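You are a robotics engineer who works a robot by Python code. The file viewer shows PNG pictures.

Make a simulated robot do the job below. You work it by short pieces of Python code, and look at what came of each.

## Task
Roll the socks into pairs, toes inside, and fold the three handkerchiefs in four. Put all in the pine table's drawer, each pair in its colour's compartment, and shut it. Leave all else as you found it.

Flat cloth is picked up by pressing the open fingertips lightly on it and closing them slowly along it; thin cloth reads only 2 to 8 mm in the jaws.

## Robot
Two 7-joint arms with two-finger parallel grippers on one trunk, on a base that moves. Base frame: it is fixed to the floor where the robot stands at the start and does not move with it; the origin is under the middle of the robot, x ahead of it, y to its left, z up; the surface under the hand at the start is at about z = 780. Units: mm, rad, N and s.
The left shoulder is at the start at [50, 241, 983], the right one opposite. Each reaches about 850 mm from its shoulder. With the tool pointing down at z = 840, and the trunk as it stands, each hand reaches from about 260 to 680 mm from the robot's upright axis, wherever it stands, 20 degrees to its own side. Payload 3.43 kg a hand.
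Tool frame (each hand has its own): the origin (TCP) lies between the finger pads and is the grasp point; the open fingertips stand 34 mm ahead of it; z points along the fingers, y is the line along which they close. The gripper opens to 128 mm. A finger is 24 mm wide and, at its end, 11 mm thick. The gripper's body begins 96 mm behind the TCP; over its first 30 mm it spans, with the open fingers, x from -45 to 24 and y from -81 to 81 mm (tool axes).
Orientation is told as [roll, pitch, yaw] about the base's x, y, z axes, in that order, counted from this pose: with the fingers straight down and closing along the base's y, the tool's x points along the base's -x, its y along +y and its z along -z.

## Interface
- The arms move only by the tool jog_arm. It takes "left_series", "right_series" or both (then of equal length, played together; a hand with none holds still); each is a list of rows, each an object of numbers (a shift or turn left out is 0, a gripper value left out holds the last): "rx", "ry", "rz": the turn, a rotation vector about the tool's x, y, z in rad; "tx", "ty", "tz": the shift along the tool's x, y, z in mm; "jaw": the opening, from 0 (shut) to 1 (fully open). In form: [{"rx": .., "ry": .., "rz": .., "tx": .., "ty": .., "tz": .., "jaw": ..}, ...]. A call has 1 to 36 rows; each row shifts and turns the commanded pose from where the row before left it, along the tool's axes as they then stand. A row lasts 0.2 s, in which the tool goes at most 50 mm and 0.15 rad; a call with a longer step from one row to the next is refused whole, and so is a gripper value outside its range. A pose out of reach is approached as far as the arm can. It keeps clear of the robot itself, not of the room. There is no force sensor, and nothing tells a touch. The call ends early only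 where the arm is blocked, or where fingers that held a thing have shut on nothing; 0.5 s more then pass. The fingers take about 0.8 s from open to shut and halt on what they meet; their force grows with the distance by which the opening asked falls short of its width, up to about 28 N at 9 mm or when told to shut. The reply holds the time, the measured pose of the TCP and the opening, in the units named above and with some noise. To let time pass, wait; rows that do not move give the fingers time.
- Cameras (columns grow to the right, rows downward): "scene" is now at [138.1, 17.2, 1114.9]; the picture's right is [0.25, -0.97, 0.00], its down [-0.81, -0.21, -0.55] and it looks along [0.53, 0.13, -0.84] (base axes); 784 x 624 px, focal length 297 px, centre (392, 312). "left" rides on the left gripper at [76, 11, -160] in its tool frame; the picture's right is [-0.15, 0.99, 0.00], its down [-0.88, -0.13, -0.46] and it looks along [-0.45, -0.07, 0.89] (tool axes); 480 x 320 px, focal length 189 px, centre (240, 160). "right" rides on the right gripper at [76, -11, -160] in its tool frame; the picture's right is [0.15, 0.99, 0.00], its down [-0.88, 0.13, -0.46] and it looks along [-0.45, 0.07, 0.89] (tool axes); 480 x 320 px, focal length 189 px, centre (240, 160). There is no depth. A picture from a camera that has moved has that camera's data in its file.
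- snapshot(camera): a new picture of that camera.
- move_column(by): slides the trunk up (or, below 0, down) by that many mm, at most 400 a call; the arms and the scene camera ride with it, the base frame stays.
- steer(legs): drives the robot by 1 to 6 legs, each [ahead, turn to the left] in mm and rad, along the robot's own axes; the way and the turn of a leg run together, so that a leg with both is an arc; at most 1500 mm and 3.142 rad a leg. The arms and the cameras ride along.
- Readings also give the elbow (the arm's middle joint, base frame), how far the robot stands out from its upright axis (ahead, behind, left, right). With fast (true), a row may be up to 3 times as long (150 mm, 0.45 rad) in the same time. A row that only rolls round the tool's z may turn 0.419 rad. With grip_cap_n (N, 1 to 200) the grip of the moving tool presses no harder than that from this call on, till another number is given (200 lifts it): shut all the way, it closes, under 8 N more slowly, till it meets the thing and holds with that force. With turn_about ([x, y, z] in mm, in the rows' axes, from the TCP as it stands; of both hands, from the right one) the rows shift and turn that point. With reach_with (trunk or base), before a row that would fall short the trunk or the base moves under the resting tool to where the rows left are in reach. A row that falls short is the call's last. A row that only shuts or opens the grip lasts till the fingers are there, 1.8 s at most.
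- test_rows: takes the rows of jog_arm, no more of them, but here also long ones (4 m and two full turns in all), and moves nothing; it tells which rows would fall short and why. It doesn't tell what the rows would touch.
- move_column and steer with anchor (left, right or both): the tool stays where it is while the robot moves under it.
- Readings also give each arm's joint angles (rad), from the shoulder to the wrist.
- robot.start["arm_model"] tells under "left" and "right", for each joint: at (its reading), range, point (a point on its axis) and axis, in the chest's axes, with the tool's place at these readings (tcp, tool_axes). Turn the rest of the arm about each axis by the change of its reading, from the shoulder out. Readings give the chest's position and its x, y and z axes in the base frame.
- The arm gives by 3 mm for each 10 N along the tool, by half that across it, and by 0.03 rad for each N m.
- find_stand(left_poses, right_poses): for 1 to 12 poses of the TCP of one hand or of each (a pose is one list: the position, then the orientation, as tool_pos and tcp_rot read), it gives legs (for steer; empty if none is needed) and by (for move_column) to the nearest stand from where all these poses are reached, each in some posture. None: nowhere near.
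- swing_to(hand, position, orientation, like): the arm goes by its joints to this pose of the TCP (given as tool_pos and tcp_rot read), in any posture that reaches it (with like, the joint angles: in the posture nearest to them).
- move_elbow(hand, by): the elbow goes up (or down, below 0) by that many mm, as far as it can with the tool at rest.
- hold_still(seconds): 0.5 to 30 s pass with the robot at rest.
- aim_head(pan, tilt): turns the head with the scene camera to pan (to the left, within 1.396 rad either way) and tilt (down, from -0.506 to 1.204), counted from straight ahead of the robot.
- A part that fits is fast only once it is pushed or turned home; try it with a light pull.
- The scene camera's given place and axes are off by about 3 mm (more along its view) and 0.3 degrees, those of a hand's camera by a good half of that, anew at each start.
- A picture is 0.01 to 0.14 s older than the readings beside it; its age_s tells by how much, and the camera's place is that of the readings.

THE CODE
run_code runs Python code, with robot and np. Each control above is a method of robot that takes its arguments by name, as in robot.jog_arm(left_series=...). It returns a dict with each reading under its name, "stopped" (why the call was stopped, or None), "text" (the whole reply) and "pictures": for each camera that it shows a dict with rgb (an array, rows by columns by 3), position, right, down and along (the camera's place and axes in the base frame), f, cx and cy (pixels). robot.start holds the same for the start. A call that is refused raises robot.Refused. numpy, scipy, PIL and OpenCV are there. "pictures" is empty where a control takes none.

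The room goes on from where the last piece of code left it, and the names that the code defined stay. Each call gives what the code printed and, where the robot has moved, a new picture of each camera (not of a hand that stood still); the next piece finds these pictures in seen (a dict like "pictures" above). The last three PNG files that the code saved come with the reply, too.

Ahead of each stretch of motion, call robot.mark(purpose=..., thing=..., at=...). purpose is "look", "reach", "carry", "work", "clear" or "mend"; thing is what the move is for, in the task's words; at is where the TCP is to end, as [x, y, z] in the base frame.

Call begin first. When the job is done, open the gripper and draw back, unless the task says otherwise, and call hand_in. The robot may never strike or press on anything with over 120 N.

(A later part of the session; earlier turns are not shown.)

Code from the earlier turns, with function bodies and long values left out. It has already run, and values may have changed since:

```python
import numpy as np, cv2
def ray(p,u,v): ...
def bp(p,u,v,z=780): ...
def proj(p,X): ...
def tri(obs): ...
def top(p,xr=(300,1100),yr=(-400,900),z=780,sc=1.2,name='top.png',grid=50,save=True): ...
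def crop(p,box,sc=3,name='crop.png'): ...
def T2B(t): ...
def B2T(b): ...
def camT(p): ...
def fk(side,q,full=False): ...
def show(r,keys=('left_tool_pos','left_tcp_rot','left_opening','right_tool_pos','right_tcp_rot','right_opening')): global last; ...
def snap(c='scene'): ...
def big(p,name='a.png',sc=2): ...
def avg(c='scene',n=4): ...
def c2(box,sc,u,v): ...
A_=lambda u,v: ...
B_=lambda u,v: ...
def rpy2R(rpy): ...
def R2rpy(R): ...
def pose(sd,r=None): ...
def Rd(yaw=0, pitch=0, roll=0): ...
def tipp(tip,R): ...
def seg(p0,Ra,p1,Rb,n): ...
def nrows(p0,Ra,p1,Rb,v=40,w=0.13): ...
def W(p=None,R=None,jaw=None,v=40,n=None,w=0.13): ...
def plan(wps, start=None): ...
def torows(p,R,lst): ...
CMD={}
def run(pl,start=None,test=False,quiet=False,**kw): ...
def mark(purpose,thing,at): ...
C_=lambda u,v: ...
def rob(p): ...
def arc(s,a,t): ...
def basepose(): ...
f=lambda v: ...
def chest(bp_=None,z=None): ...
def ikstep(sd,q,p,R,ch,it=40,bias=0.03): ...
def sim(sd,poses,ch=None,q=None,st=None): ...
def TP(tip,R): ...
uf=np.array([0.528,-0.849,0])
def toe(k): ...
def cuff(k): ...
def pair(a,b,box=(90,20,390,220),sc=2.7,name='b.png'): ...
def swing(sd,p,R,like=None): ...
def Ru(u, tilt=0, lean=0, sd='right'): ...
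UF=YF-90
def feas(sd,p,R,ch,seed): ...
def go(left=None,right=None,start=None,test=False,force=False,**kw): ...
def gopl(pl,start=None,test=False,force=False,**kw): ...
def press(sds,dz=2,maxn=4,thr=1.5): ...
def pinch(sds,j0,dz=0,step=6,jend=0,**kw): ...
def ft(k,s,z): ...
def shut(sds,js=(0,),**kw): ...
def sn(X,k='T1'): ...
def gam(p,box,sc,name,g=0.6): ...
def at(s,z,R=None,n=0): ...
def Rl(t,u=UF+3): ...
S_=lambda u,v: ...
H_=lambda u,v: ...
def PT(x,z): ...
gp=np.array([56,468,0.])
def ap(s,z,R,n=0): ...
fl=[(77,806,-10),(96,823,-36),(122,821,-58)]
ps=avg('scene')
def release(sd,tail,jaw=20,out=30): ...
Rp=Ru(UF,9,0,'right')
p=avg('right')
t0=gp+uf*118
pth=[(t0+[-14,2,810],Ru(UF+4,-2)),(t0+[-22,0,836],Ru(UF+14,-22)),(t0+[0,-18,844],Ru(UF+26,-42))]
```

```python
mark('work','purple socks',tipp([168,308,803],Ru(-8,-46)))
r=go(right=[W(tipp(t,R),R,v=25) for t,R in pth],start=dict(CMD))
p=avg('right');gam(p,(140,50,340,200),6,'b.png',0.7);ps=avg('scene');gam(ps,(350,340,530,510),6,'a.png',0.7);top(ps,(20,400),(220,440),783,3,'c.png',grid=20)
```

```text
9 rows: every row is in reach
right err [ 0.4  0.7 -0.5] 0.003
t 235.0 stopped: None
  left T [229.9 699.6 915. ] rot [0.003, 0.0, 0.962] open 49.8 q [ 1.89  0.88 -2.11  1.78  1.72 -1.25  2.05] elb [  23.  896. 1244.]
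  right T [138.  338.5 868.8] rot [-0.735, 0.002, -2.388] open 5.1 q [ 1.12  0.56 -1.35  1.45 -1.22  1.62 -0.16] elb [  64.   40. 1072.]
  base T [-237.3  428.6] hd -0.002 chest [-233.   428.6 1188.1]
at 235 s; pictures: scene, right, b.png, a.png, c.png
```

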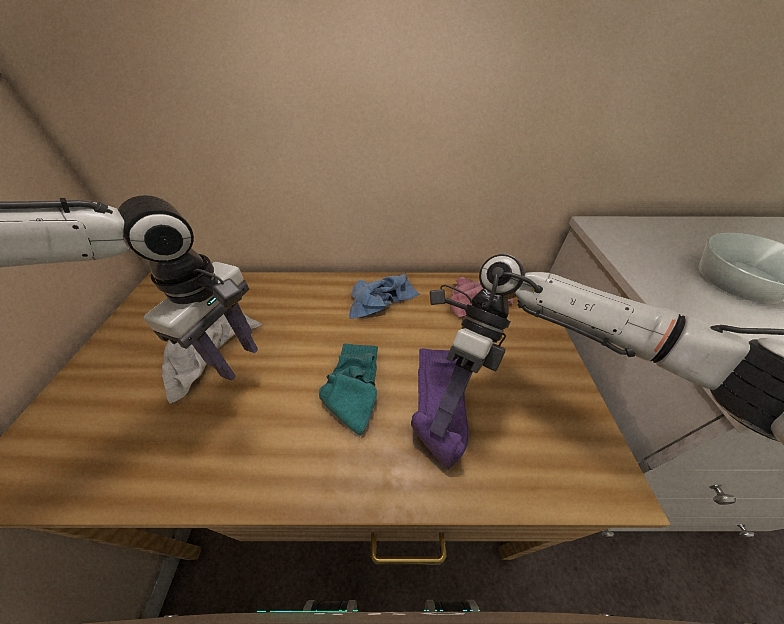

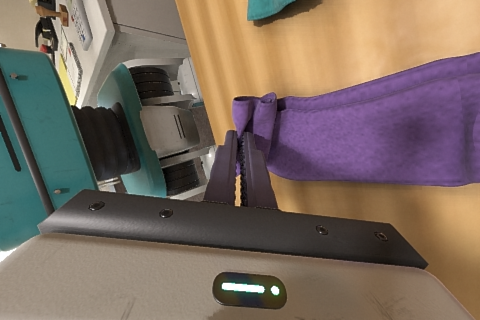

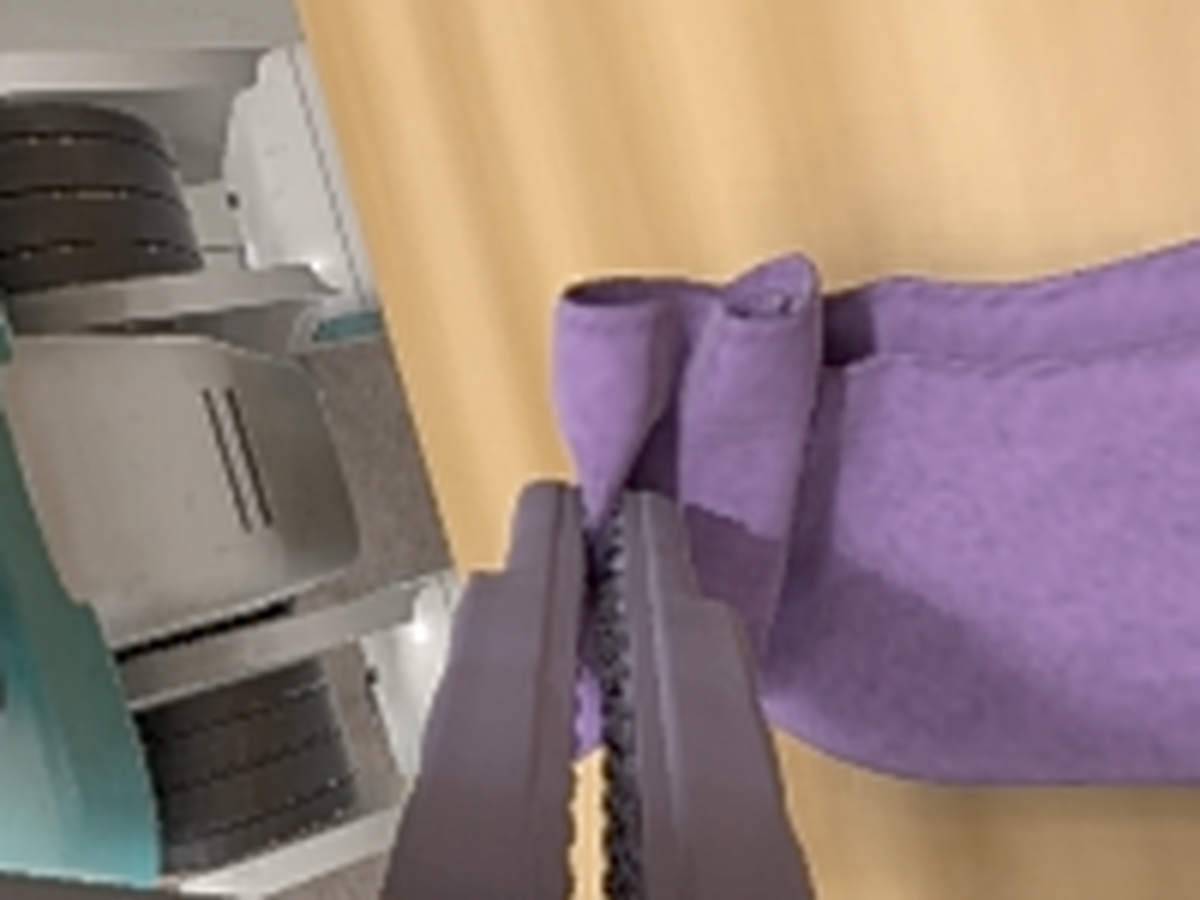

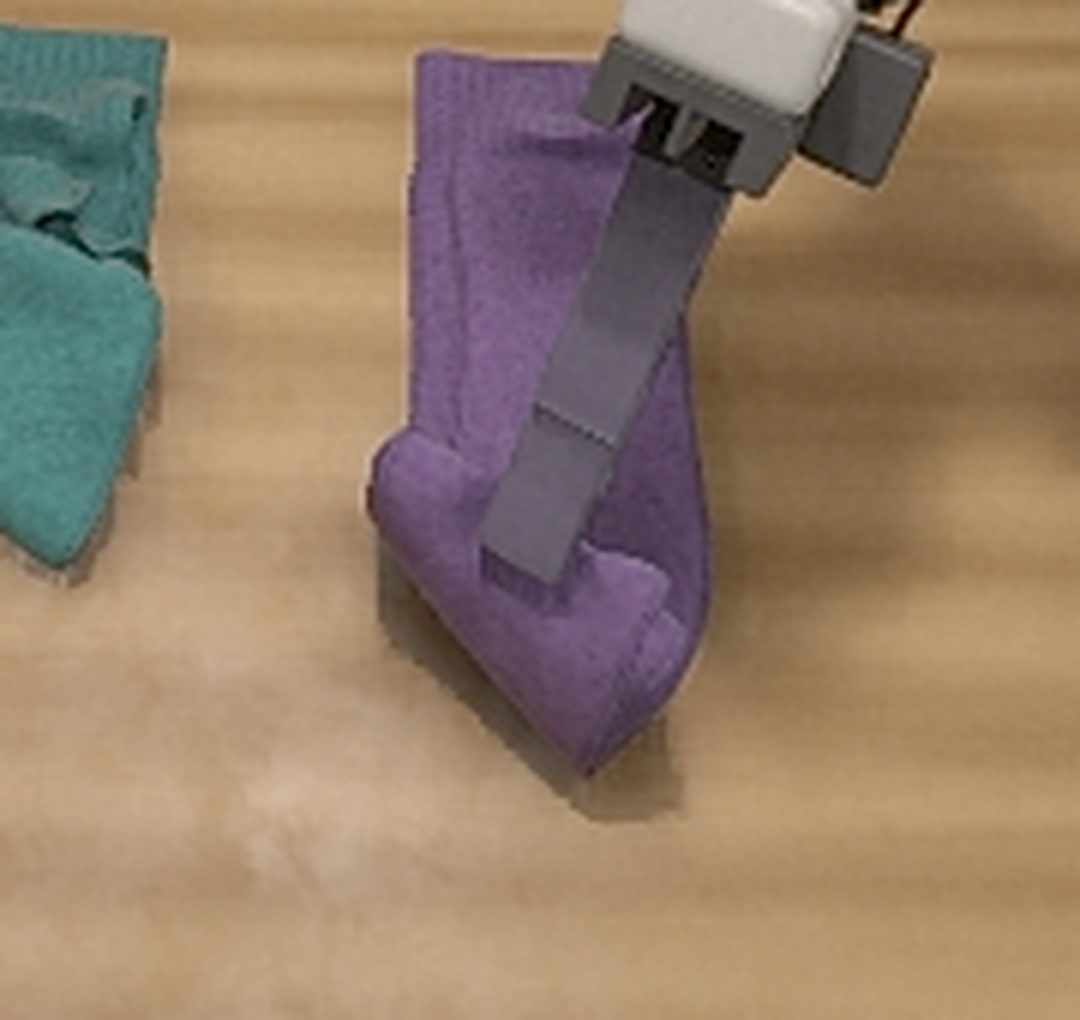

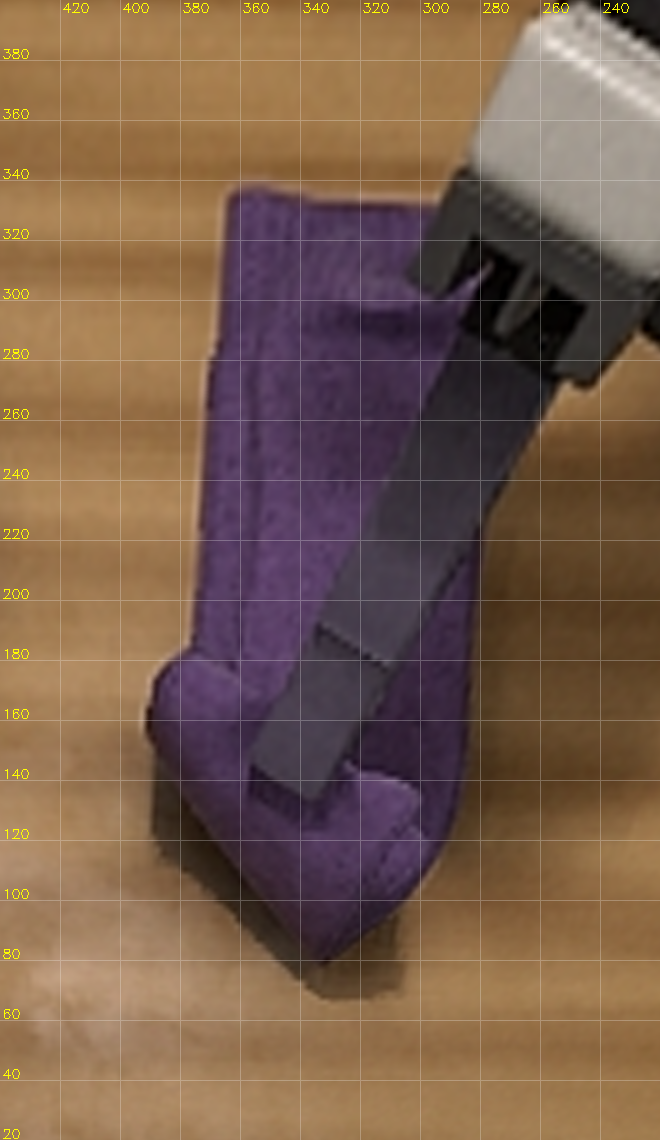

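```python
pth=[([134,341,827],Ru(-22,-54)),([158,333,819],Ru(-13,-52)),([170,330,806],Ru(-10,-48))]
sim('right',[TP(*a) for a in pth])
mark('work','purple socks',tipp(*pth[-1]))
r=go(right=[W(tipp(t,R),R,v=18) for t,R in pth],start=dict(CMD))
p=avg('right');gam(p,(140,50,340,200),6,'b.png',0.7);ps=avg('scene');gam(ps,(350,340,530,510),6,'a.png',0.7)
```

```text
[160. 331. 847.] q [ 1.14  0.33 -1.43  0.94 -1.11  1.85 -0.55] bad 0.0 elb [  90.  106. 1065.]
   [184. 327. 840.] q [ 1.21  0.14 -1.56  0.62 -1.15  1.95 -0.81] bad 0.0 elb [ 107.  164. 1080.]
   [195. 326. 829.] q [ 1.23  0.1  -1.6   0.57 -1.19  1.92 -0.89] bad 0.0 elb [ 109.  177. 1084.]
6 rows: every row is in reach
right err [ 0.7  0.2 -0.2] 0.002
t 236.8 stopped: None
  left T [229.9 699.6 915. ] rot [0.004, 0.0, 0.96] open 49.8 q [ 1.89  0.88 -2.11  1.78  1.72 -1.25  2.05] elb [  23.  895. 1244.]
  right T [195.6 325.8 828.6] rot [-0.838, -0.002, -2.002] open 4.9 q [ 1.2   0.08 -1.48  0.55 -1.31  1.96 -0.88] elb [ 105.  180. 1076.]
  base T [-237.3  428.6] hd -0.002 chest [-233.   428.6 1188.1]
at 237 s; pictures: scene, right, b.png, a.png
```

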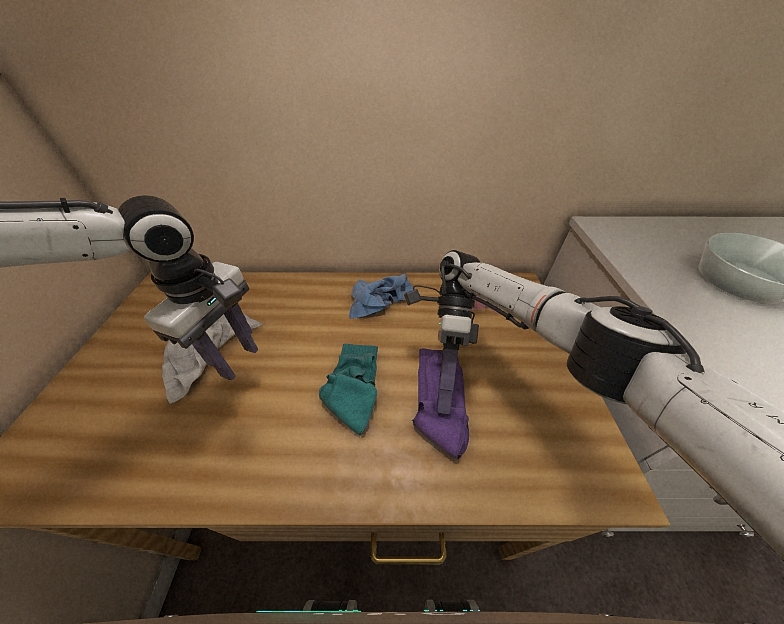

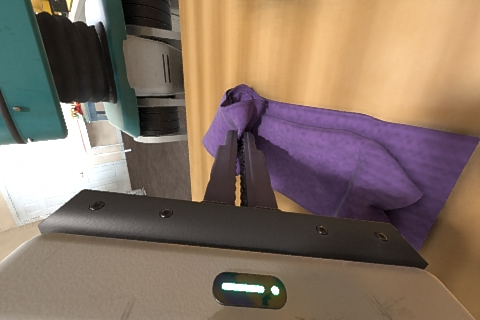

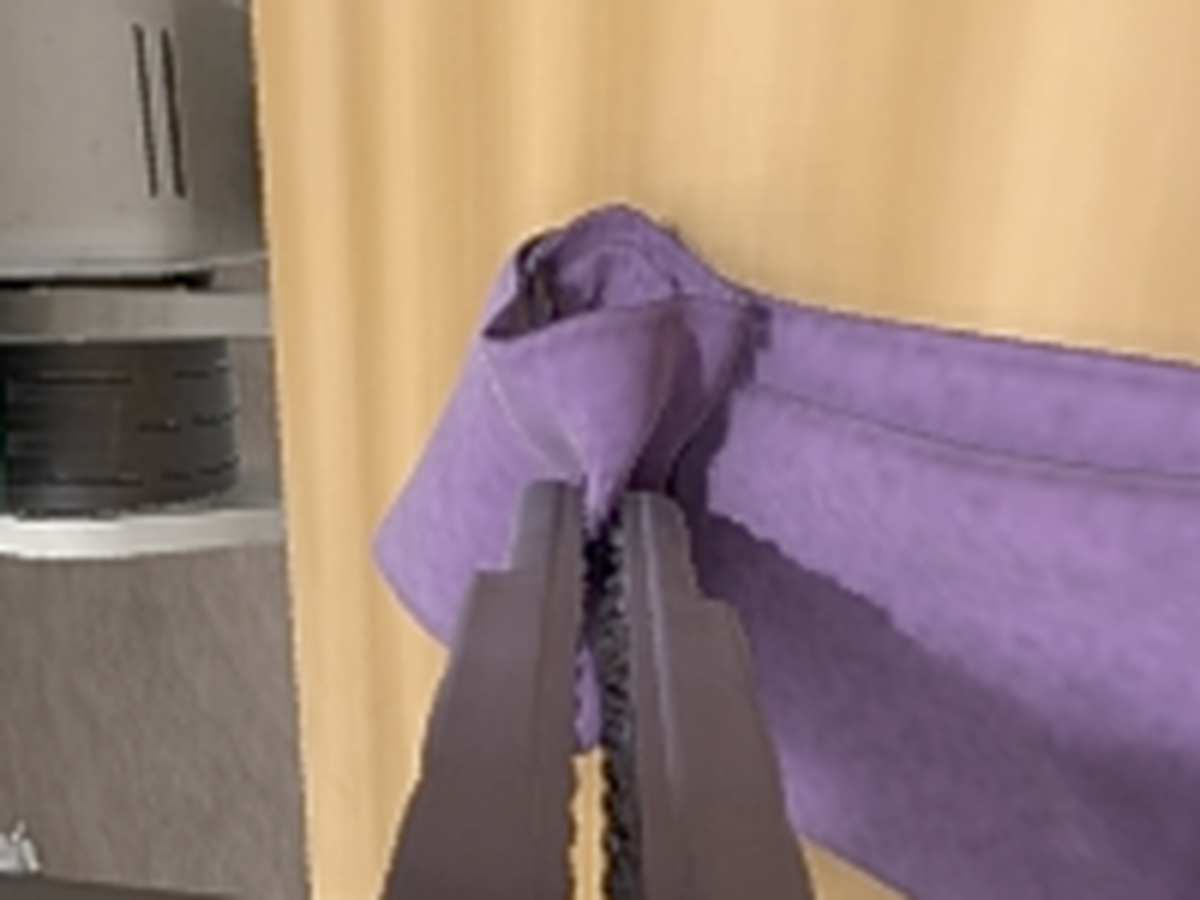

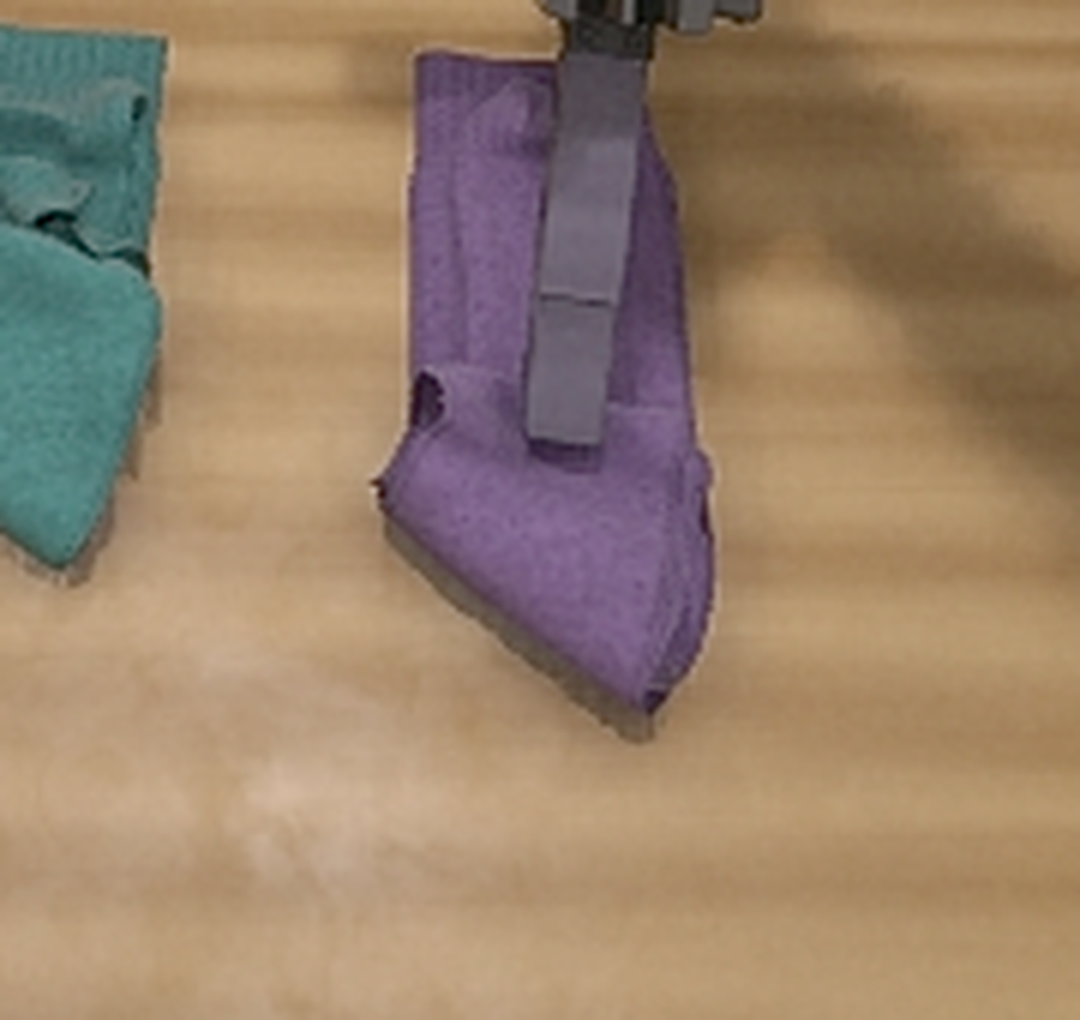

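```python
p0,Ra=CMD['right'];up=Ra[:,1]*np.sign(Ra[2,1])
Rb=Ru(-10,-40);Rc_=Ru(-14,-25);Rn=Ru(-30,6)
mark('clear','purple socks',tipp([128,345,850],Rn))
r=go(right=[W(p0+up*3+[0,0,-2],Ra,20,n=1),W(p0+up*8+[0,0,-3],Ra,20,n=2),W(tipp([184,328,826],Rb),Rb,22,v=12),W(tipp([176,330,850],Rc_),Rc_,30),W(tipp([128,345,850],Rn),Rn,38)],start=dict(CMD))
p=avg('right');gam(p,(140,30,360,200),5,'b.png',0.7);top(p,(40,360),(240,440),792,3.2,'c.png',grid=20)
```

```text
14 rows: every row is in reach
right err [ 0.8  0.6 -0.7] 0.007
t 240.0 stopped: None
  left T [229.9 699.6 914.9] rot [0.004, 0.0, 0.962] open 49.8 q [ 1.89  0.88 -2.12  1.78  1.72 -1.24  2.05] elb [  23.  895. 1245.]
  right T [125.7 347.3 883.1] rot [0.11, -0.002, -2.347] open 38.1 q [ 1.35  0.48 -1.6   2.08 -1.89  1.61  0.55] elb [  93.   61. 1128.]
  base T [-237.3  428.6] hd -0.002 chest [-232.9  428.7 1189.1]
at 240 s; pictures: scene, right, b.png, c.png
```

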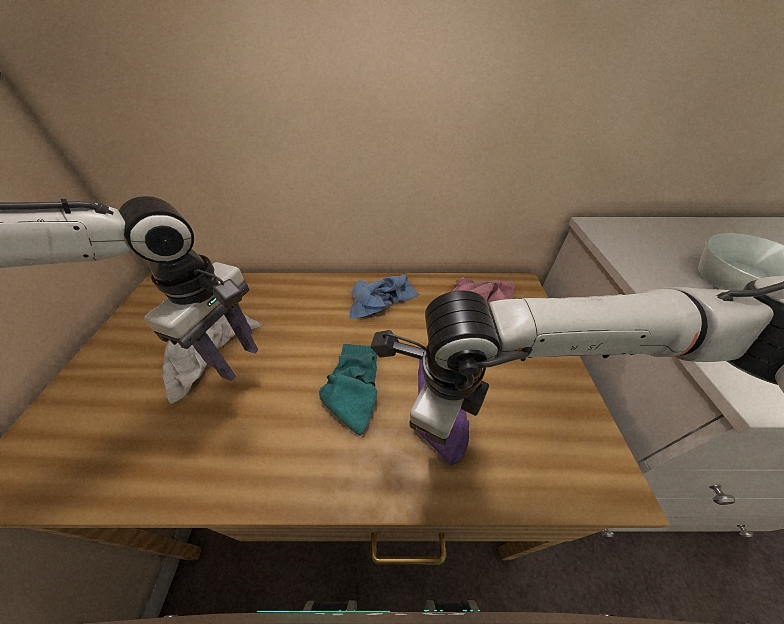

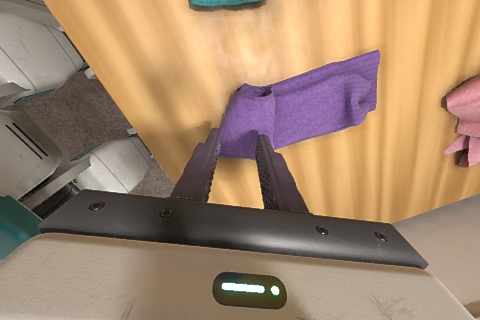

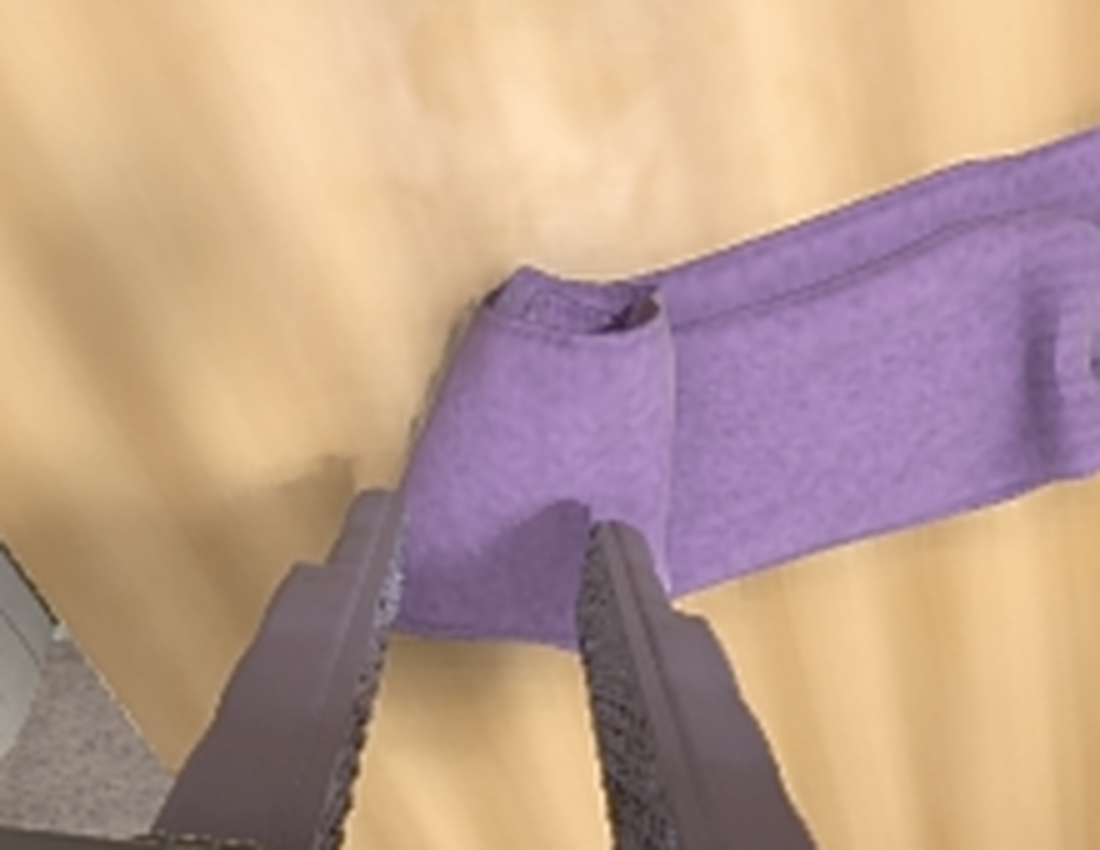

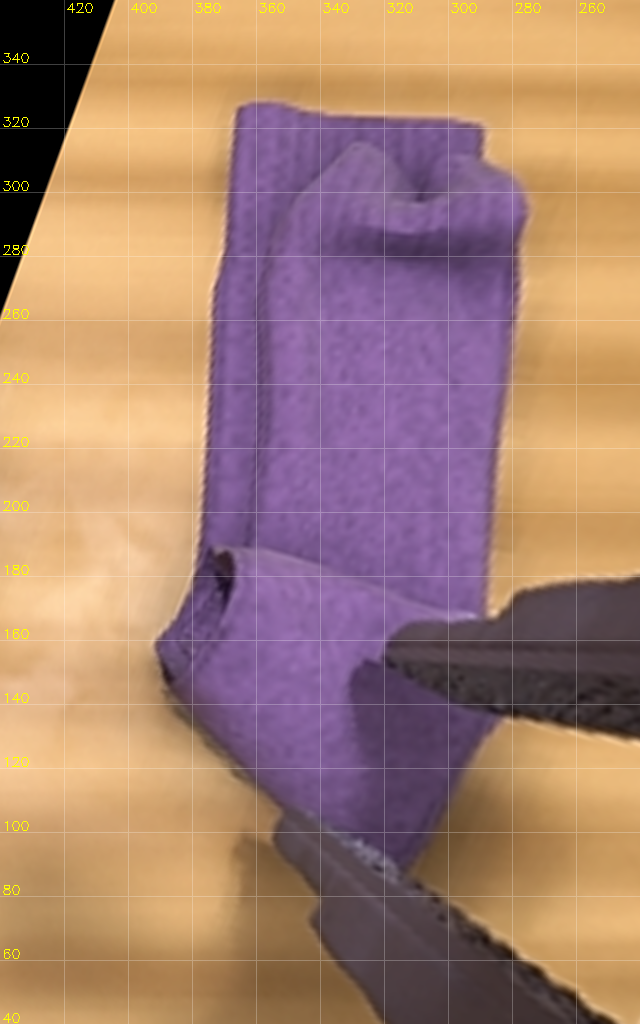

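```python
Rp=Ru(-25,11)
def grip(sd,c,R,j,z0,z1,zabove=812):
    c=np.array(c,float)
    r=go(**{sd:[W(tipp([*c,zabove],R),R,j,v=25),W(tipp([*c,z0],R),R,j,v=8),W(tipp([*c,(z0+z1)/2],R),R,j/2,n=1),W(tipp([*c,z1],R),R,0,n=1),W(tipp([*c,z1],R),R,0,n=1)]},start=dict(CMD))
    return r
mark('reach','purple socks',tipp([120,337,786],Rp))
r=grip('right',(120,337),Rp,42,788,785.5)
p=avg('right');gam(p,(160,70,320,200),6,'a.png',0.7)
pth=[([104,339,812],Ru(-22,-2)),([86,341,836],Ru(-16,-24)),([98,340,843],Ru(-10,-48))]
pth2=[([125,337,829],Ru(-4,-54)),([152,335,821],Ru(2,-48)),([165,334,808],Ru(5,-44))]
sim('right',[TP(*a) for a in pth+pth2])
if last['right_opening']>3:
    mark('work','purple socks',tipp(*pth2[-1]))
    r=go(right=[W(tipp(t,R),R,v=25) for t,R in pth],start=dict(CMD))
    p=avg('right');gam(p,(140,50,340,200),6,'b.png',0.7);ps=avg('scene');top(ps,(20,340),(220,440),783,3,'c.png',grid=20)
```

```text
8 rows: every row is in reach
right err [2.  0.5 5.1] 0.014
t 242.7 stopped: None
  left T [229.4 699.7 915.2] rot [0.002, 0.0, 0.962] open 49.8 q [ 1.89  0.88 -2.12  1.78  1.72 -1.24  2.05] elb [  23.  895. 1245.]
  right T [116.1 340.3 824. ] rot [0.206, 0.0, -2.267] open 7.1 q [ 1.26  0.47 -1.74  2.1  -2.14  1.56  0.56] elb [  86.   63. 1099.]
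  base T [-237.3  428.6] hd -0.002 chest [-233.8  428.8 1189.1]
   [105. 339. 846.] q [ 1.29  0.56 -1.64  2.06 -1.85  1.48  0.33] bad 0.0 elb [  77.   39. 1113.]
   [ 99. 337. 867.] q [ 1.29  0.58 -1.56  1.8  -1.42  1.52 -0.08] bad 0.0 elb [  76.   35. 1113.]
   [123. 336. 866.] q [ 1.25  0.38 -1.58  1.23 -1.09  1.78 -0.52] bad 0.0 elb [  96.   92. 1094.]
   [152. 335. 849.] q [ 1.25  0.14 -1.69  0.77 -1.05  1.95 -0.82] bad 0.1 elb [ 109.  163. 1090.]
   [177. 336. 844.] q [ 1.3   0.06 -1.76  0.67 -1.11  1.93 -0.96] bad 0.0 elb [ 114.  189. 1102.]
   [189. 336. 832.] q [ 1.31  0.03 -1.79  0.65 -1.16  1.89 -1.02] bad 0.0 elb [ 114.  196. 1104.]
10 rows: every row is in reach
right err [ 0.2  0.1 -0.4] 0.009
t 245.3 stopped: None
  left T [229.7 699.5 915.2] rot [0.002, 0.0, 0.96] open 49.8 q [ 1.89  0.88 -2.12  1.78  1.72 -1.24  2.05] elb [  23.  895. 1245.]
  right T [123.1 335.7 865.4] rot [-0.831, -0.005, -2.004] open 6.0 q [ 1.2   0.37 -1.5   1.24 -1.16  1.82 -0.49] elb [  92.   92. 1082.]
  base T [-237.3  428.6] hd -0.002 chest [-233.2  428.6 1189.1]
at 245 s; pictures: scene, right, a.png, b.png, c.png
```

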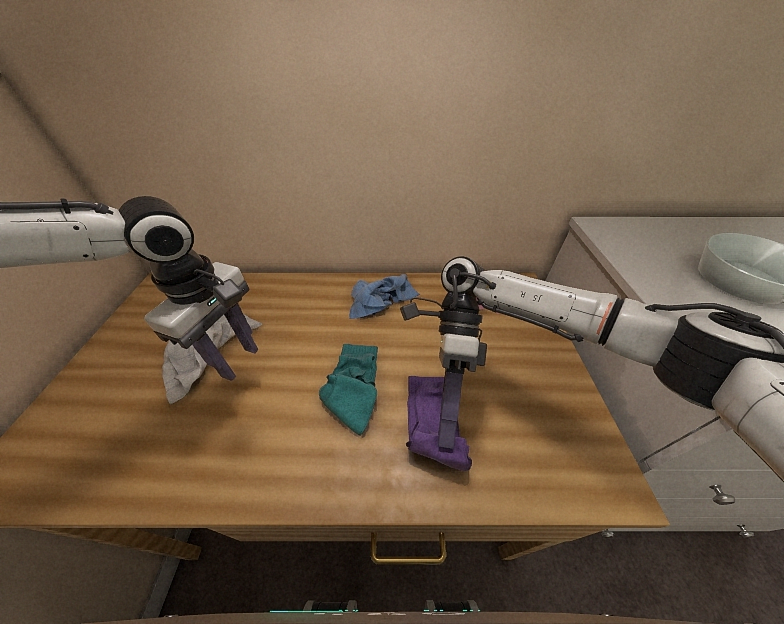

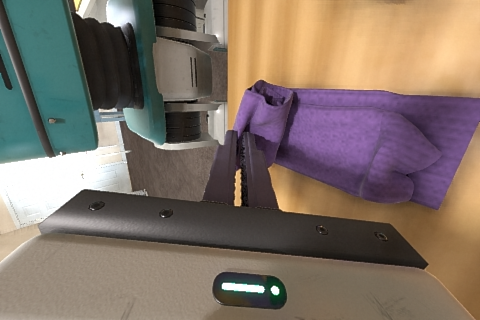

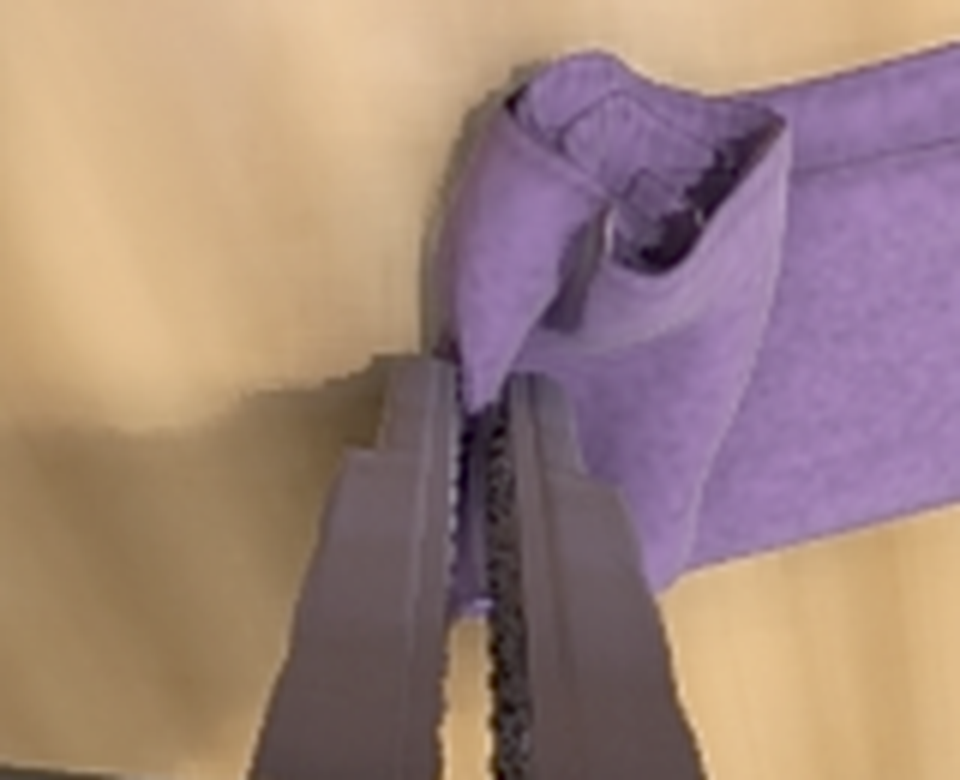

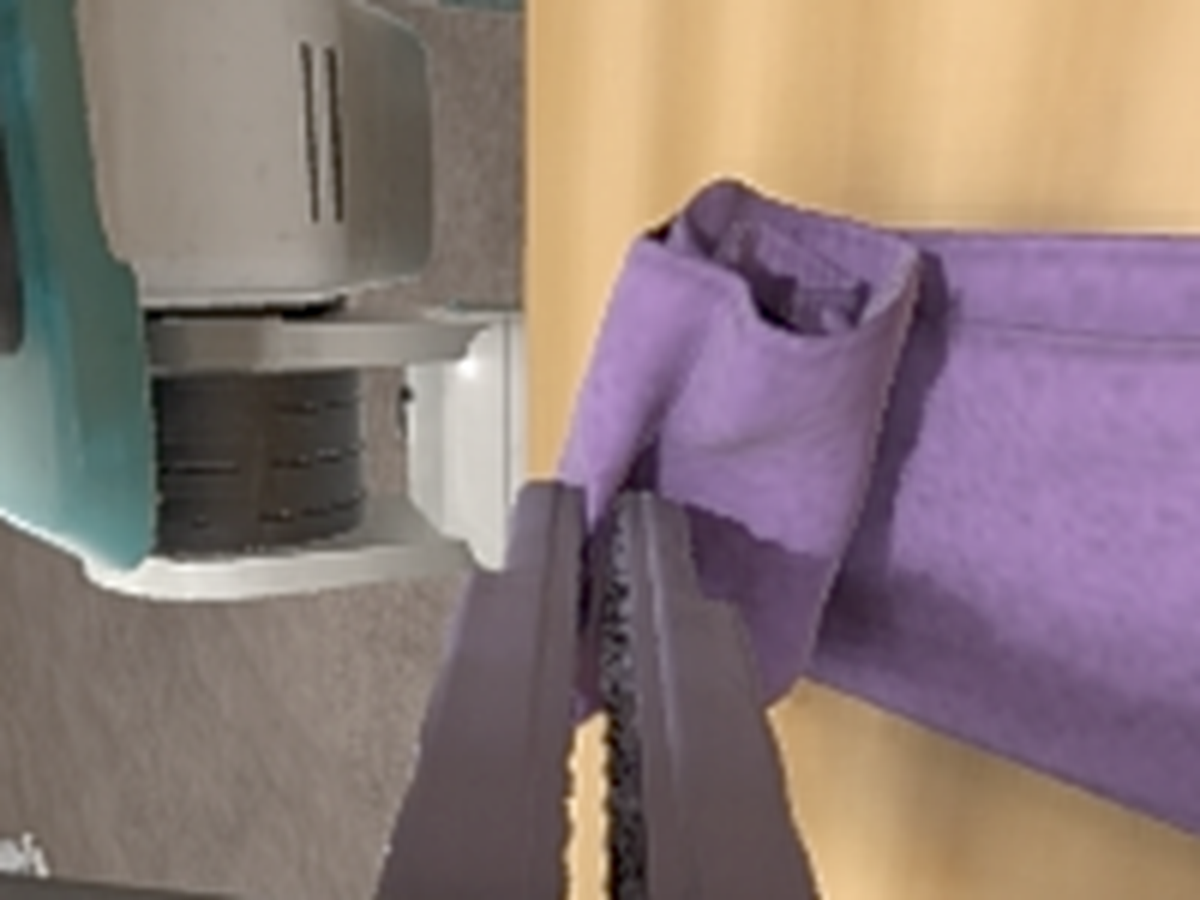

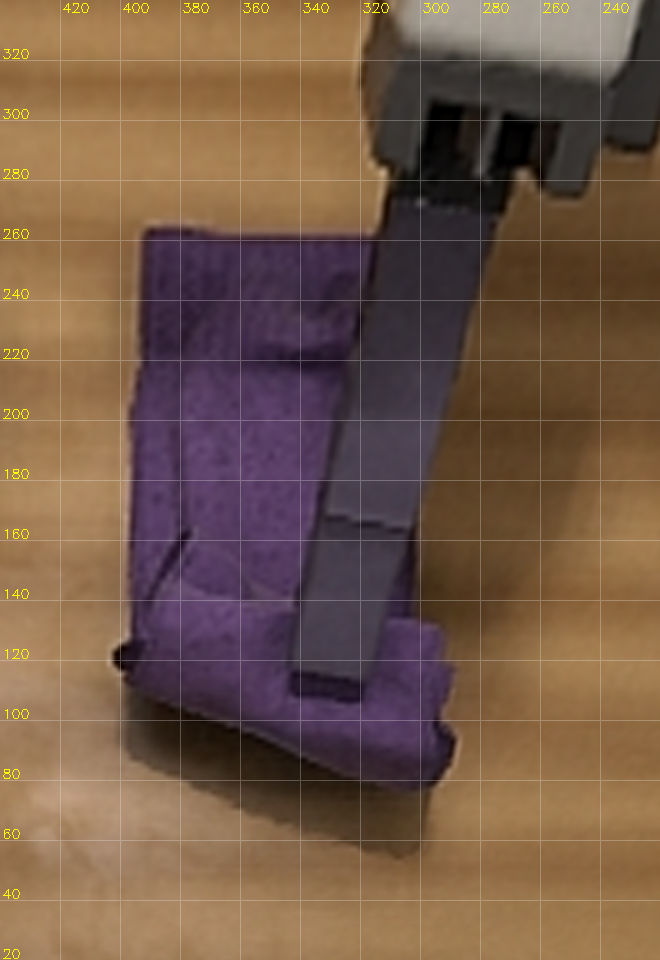

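```python
pth2=[([104,345,833],Ru(-8,-61)),([138,350,828],Ru(-4,-53)),([162,352,820],Ru(0,-45)),([172,353,809],Ru(2,-42))]
sim('right',[TP(*a) for a in pth2])
r=go(right=[W(tipp(t,R),R,v=18) for t,R in pth2],start=dict(CMD))
p=avg('right');gam(p,(140,50,340,200),6,'b.png',0.7);ps=avg('scene');top(ps,(20,340),(220,440),783,3,'c.png',grid=20)
```

```text
[133. 341. 849.] q [ 1.21  0.15 -1.69  0.76 -0.96  1.97 -0.77] bad 0.1 elb [ 105.  160. 1077.]
   [165. 348. 848.] q [ 1.28  0.06 -1.76  0.65 -1.01  1.95 -0.88] bad 0.0 elb [ 113.  188. 1096.]
   [186. 352. 844.] q [ 1.32  0.04 -1.78  0.68 -1.09  1.88 -0.92] bad 0.0 elb [ 116.  194. 1108.]
   [195. 354. 834.] q [ 1.32  0.01 -1.8   0.65 -1.13  1.84 -0.96] bad 0.0 elb [ 116.  202. 1108.]
7 rows: every row is in reach
right err [ 1.2  0.2 -0.8] 0.007
t 247.1 stopped: None
  left T [229.9 699.6 915. ] rot [0.003, 0.0, 0.962] open 49.8 q [ 1.89  0.88 -2.11  1.78  1.72 -1.25  2.05] elb [  23.  896. 1244.]
  right T [196.  354.  833.5] rot [-0.735, -0.005, -1.796] open 5.6 q [ 1.3   0.   -1.74  0.62 -1.18  1.87 -0.96] elb [ 114.  205. 1103.]
  base T [-237.3  428.6] hd -0.002 chest [-233.   428.6 1188. ]
at 248 s; pictures: scene, right, b.png, c.png
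```

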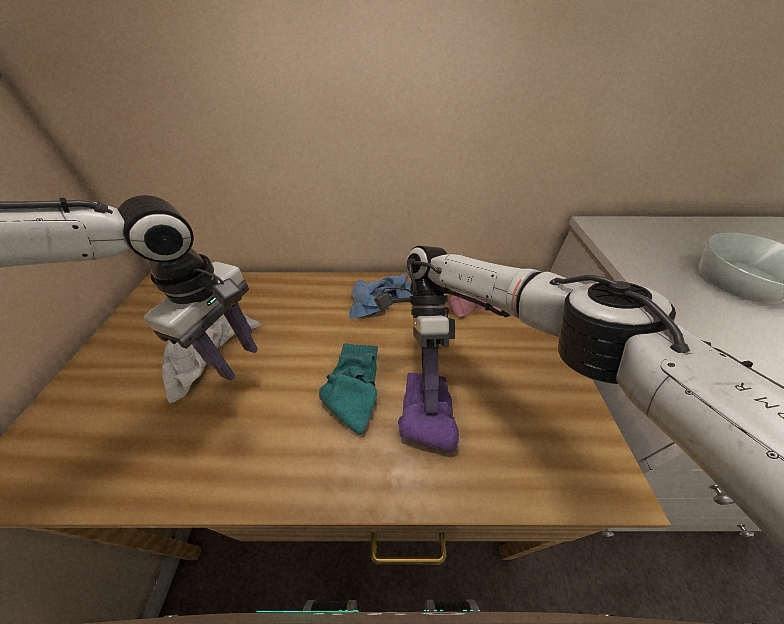

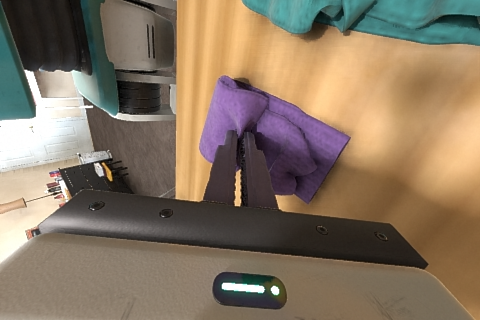

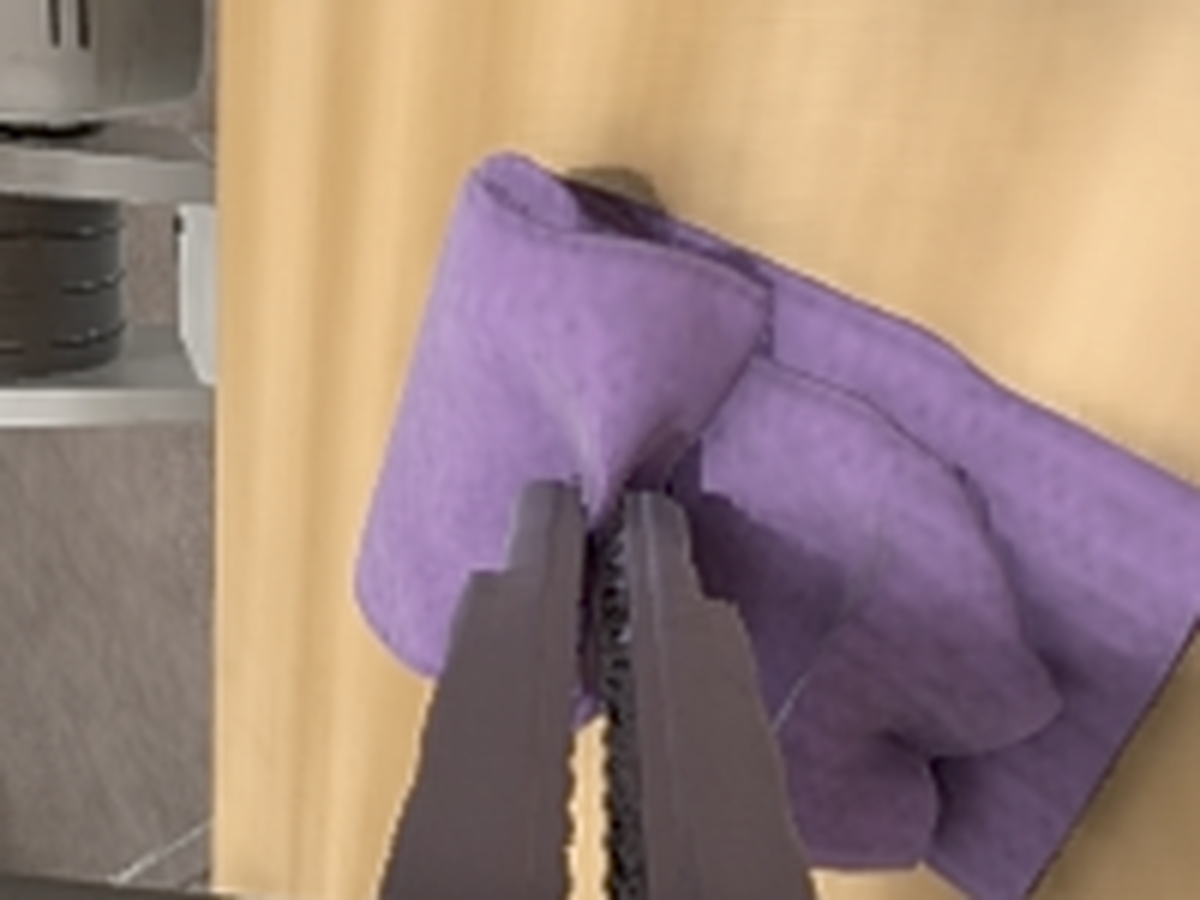

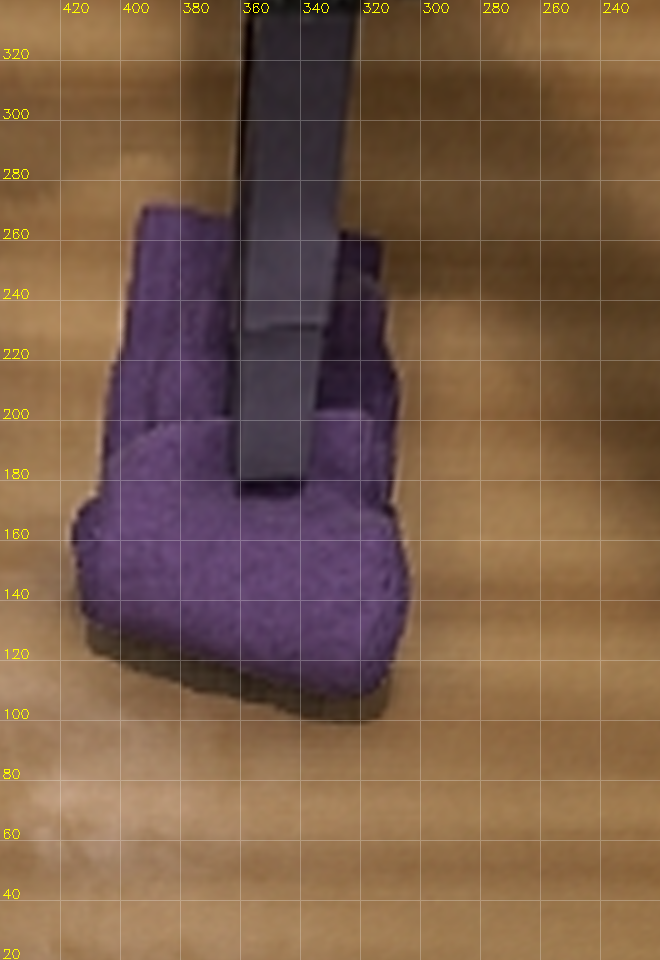

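```python
p0,Ra=CMD['right'];up=Ra[:,1]*np.sign(Ra[2,1])
Rb=Ru(2,-36);Rc_=Ru(-2,-22);Rn=Ru(-10,8)
mark('clear','purple socks',tipp([135,358,855],Rn))
r=go(right=[W(p0+up*3+[0,0,-2],Ra,20,n=1),W(p0+up*8+[0,0,-3],Ra,20,n=2),W(tipp([185,353,830],Rb),Rb,22,v=12),W(tipp([178,354,855],Rc_),Rc_,32),W(tipp([135,358,855],Rn),Rn,44)],start=dict(CMD))
p=avg('right');gam(p,(140,30,360,200),5,'b.png',0.7);top(p,(40,300),(260,460),795,3.6,'c.png',grid=20)
```

```text
13 rows: every row is in reach
right err [ 0.3  0.3 -0.9] 0.005
t 251.0 stopped: None
  left T [230.  699.6 914.9] rot [0.003, 0.0, 0.962] open 49.8 q [ 1.89  0.88 -2.11  1.78  1.72 -1.25  2.04] elb [  23.  896. 1244.]
  right T [130.6 359.2 887.8] rot [0.143, 0.0, -2.005] open 43.7 q [ 1.62  0.43 -1.85  2.1  -1.81  1.37  0.3 ] elb [ 105.   73. 1195.]
  base T [-237.3  428.6] hd -0.002 chest [-232.8  428.7 1188. ]
at 251 s; pictures: scene, right, b.png, c.png
```

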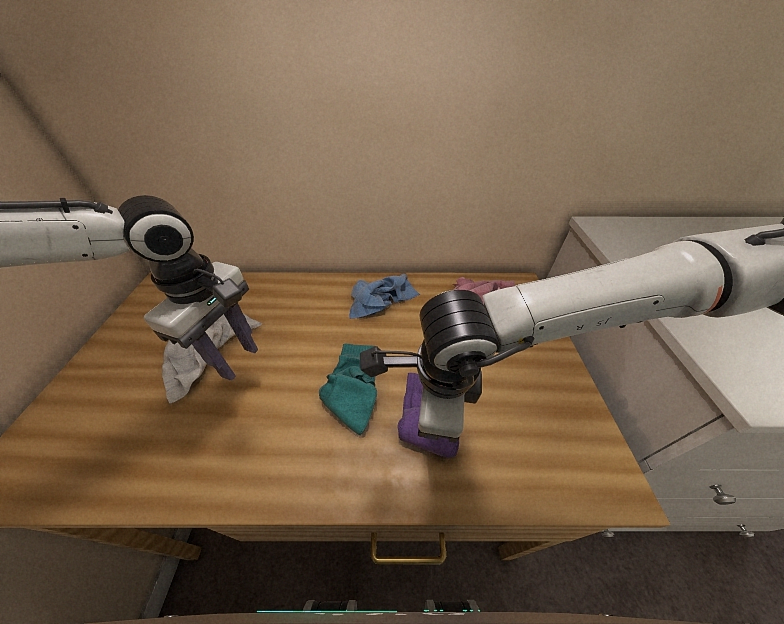

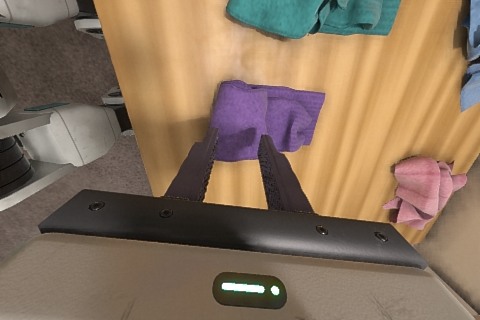

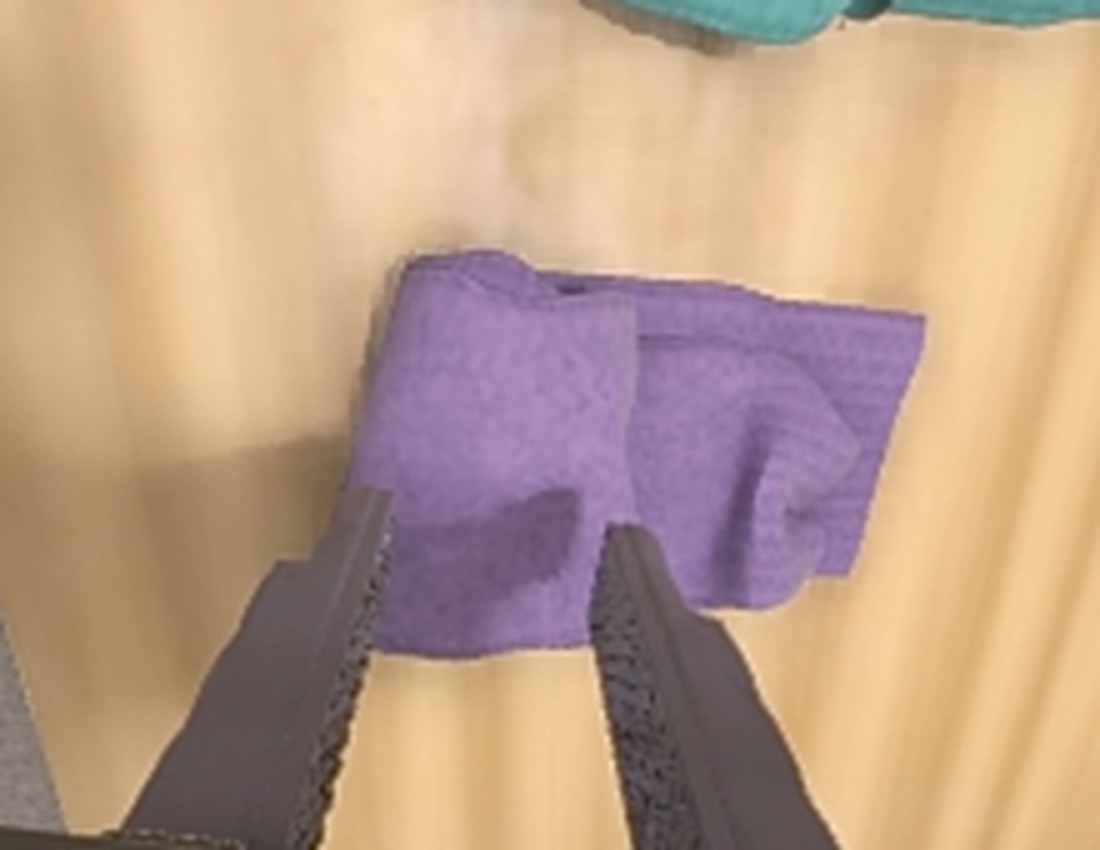

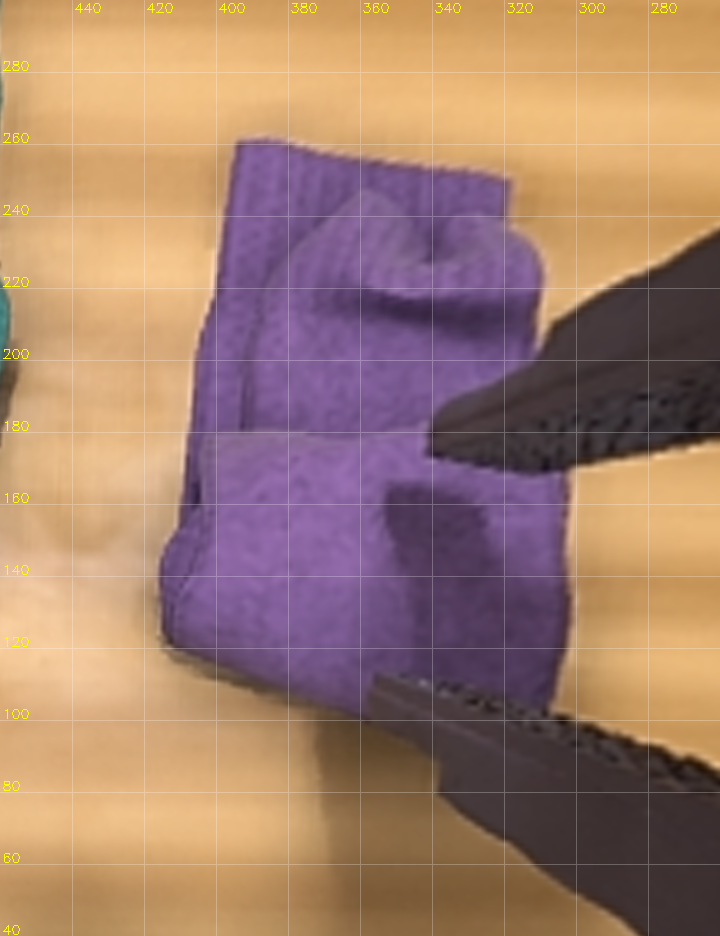

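```python
Rp=Ru(-12,12)
pth=[([112,351,813],Ru(-4,0)),([96,325,838],Ru(22,-20)),([80,240,842],Ru(62,-30)),([76,120,842],Ru(86,-36)),([76,50,840],Ru(90,-44))]
pth2=[([76,62,834],Ru(90,-62)),([76,100,830],Ru(90,-62)),([76,124,811],Ru(90,-58))]
sim('right',[TP([120,356,788],Rp)]+[TP(*a) for a in pth+pth2])
mark('reach','purple socks',tipp([120,356,788],Rp))
r=grip('right',(120,356),Rp,44,789.5,787.5,818)
p=avg('right');gam(p,(160,70,320,200),6,'a.png',0.7)
```

```text
[113. 357. 821.] q [ 1.49  0.38 -1.98  2.11 -2.07  1.33  0.49] bad 0.0 elb [ 109.   89. 1155.]
   [112. 351. 847.] q [ 1.54  0.47 -1.9   2.04 -1.75  1.28  0.1 ] bad 0.0 elb [ 102.   65. 1174.]
   [107. 329. 870.] q [ 1.56  0.41 -1.86  1.78 -1.35  1.48 -0.63] bad 0.0 elb [ 109.   81. 1178.]
   [ 88. 255. 871.] q [ 1.61  0.4  -1.98  1.91 -1.46  1.66 -1.17] bad 0.0 elb [ 110.   84. 1191.]
   [ 77. 140. 870.] q [ 1.69  0.63 -2.19  2.2  -1.77  1.7  -1.48] bad 0.0 elb [  75.   17. 1208.]
   [ 76.  74. 864.] q [ 1.69  0.74 -2.32  2.23 -1.95  1.76 -1.58] bad 0.0 elb [  56.  -10. 1203.]
   [ 76.  92. 850.] q [ 1.54  0.39 -2.38  2.   -1.82  1.92 -1.39] bad 0.0 elb [ 108.   81. 1164.]
   [ 76. 130. 846.] q [ 1.52  0.26 -2.36  1.94 -1.72  1.91 -1.35] bad 0.0 elb [ 119.  120. 1159.]
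   [ 76. 153. 829.] q [ 1.49  0.23 -2.33  1.9  -1.73  1.87 -1.35] bad 0.0 elb [ 120.  130. 1151.]
9 rows: every row is in reach
right err [2.4 0.8 4.7] 0.016
t 253.7 stopped: None
  left T [229.5 699.7 915.2] rot [0.002, 0.0, 0.962] open 49.8 q [ 1.89  0.88 -2.11  1.78  1.72 -1.25  2.04] elb [  23.  896. 1244.]
  right T [115.5 358.3 825.5] rot [0.225, 0.004, -2.037] open 8.3 q [ 1.49  0.38 -1.97  2.11 -2.08  1.35  0.49] elb [ 109.   89. 1156.]
  base T [-237.3  428.6] hd -0.002 chest [-233.6  428.7 1188. ]
at 254 s; pictures: scene, right, a.png
```

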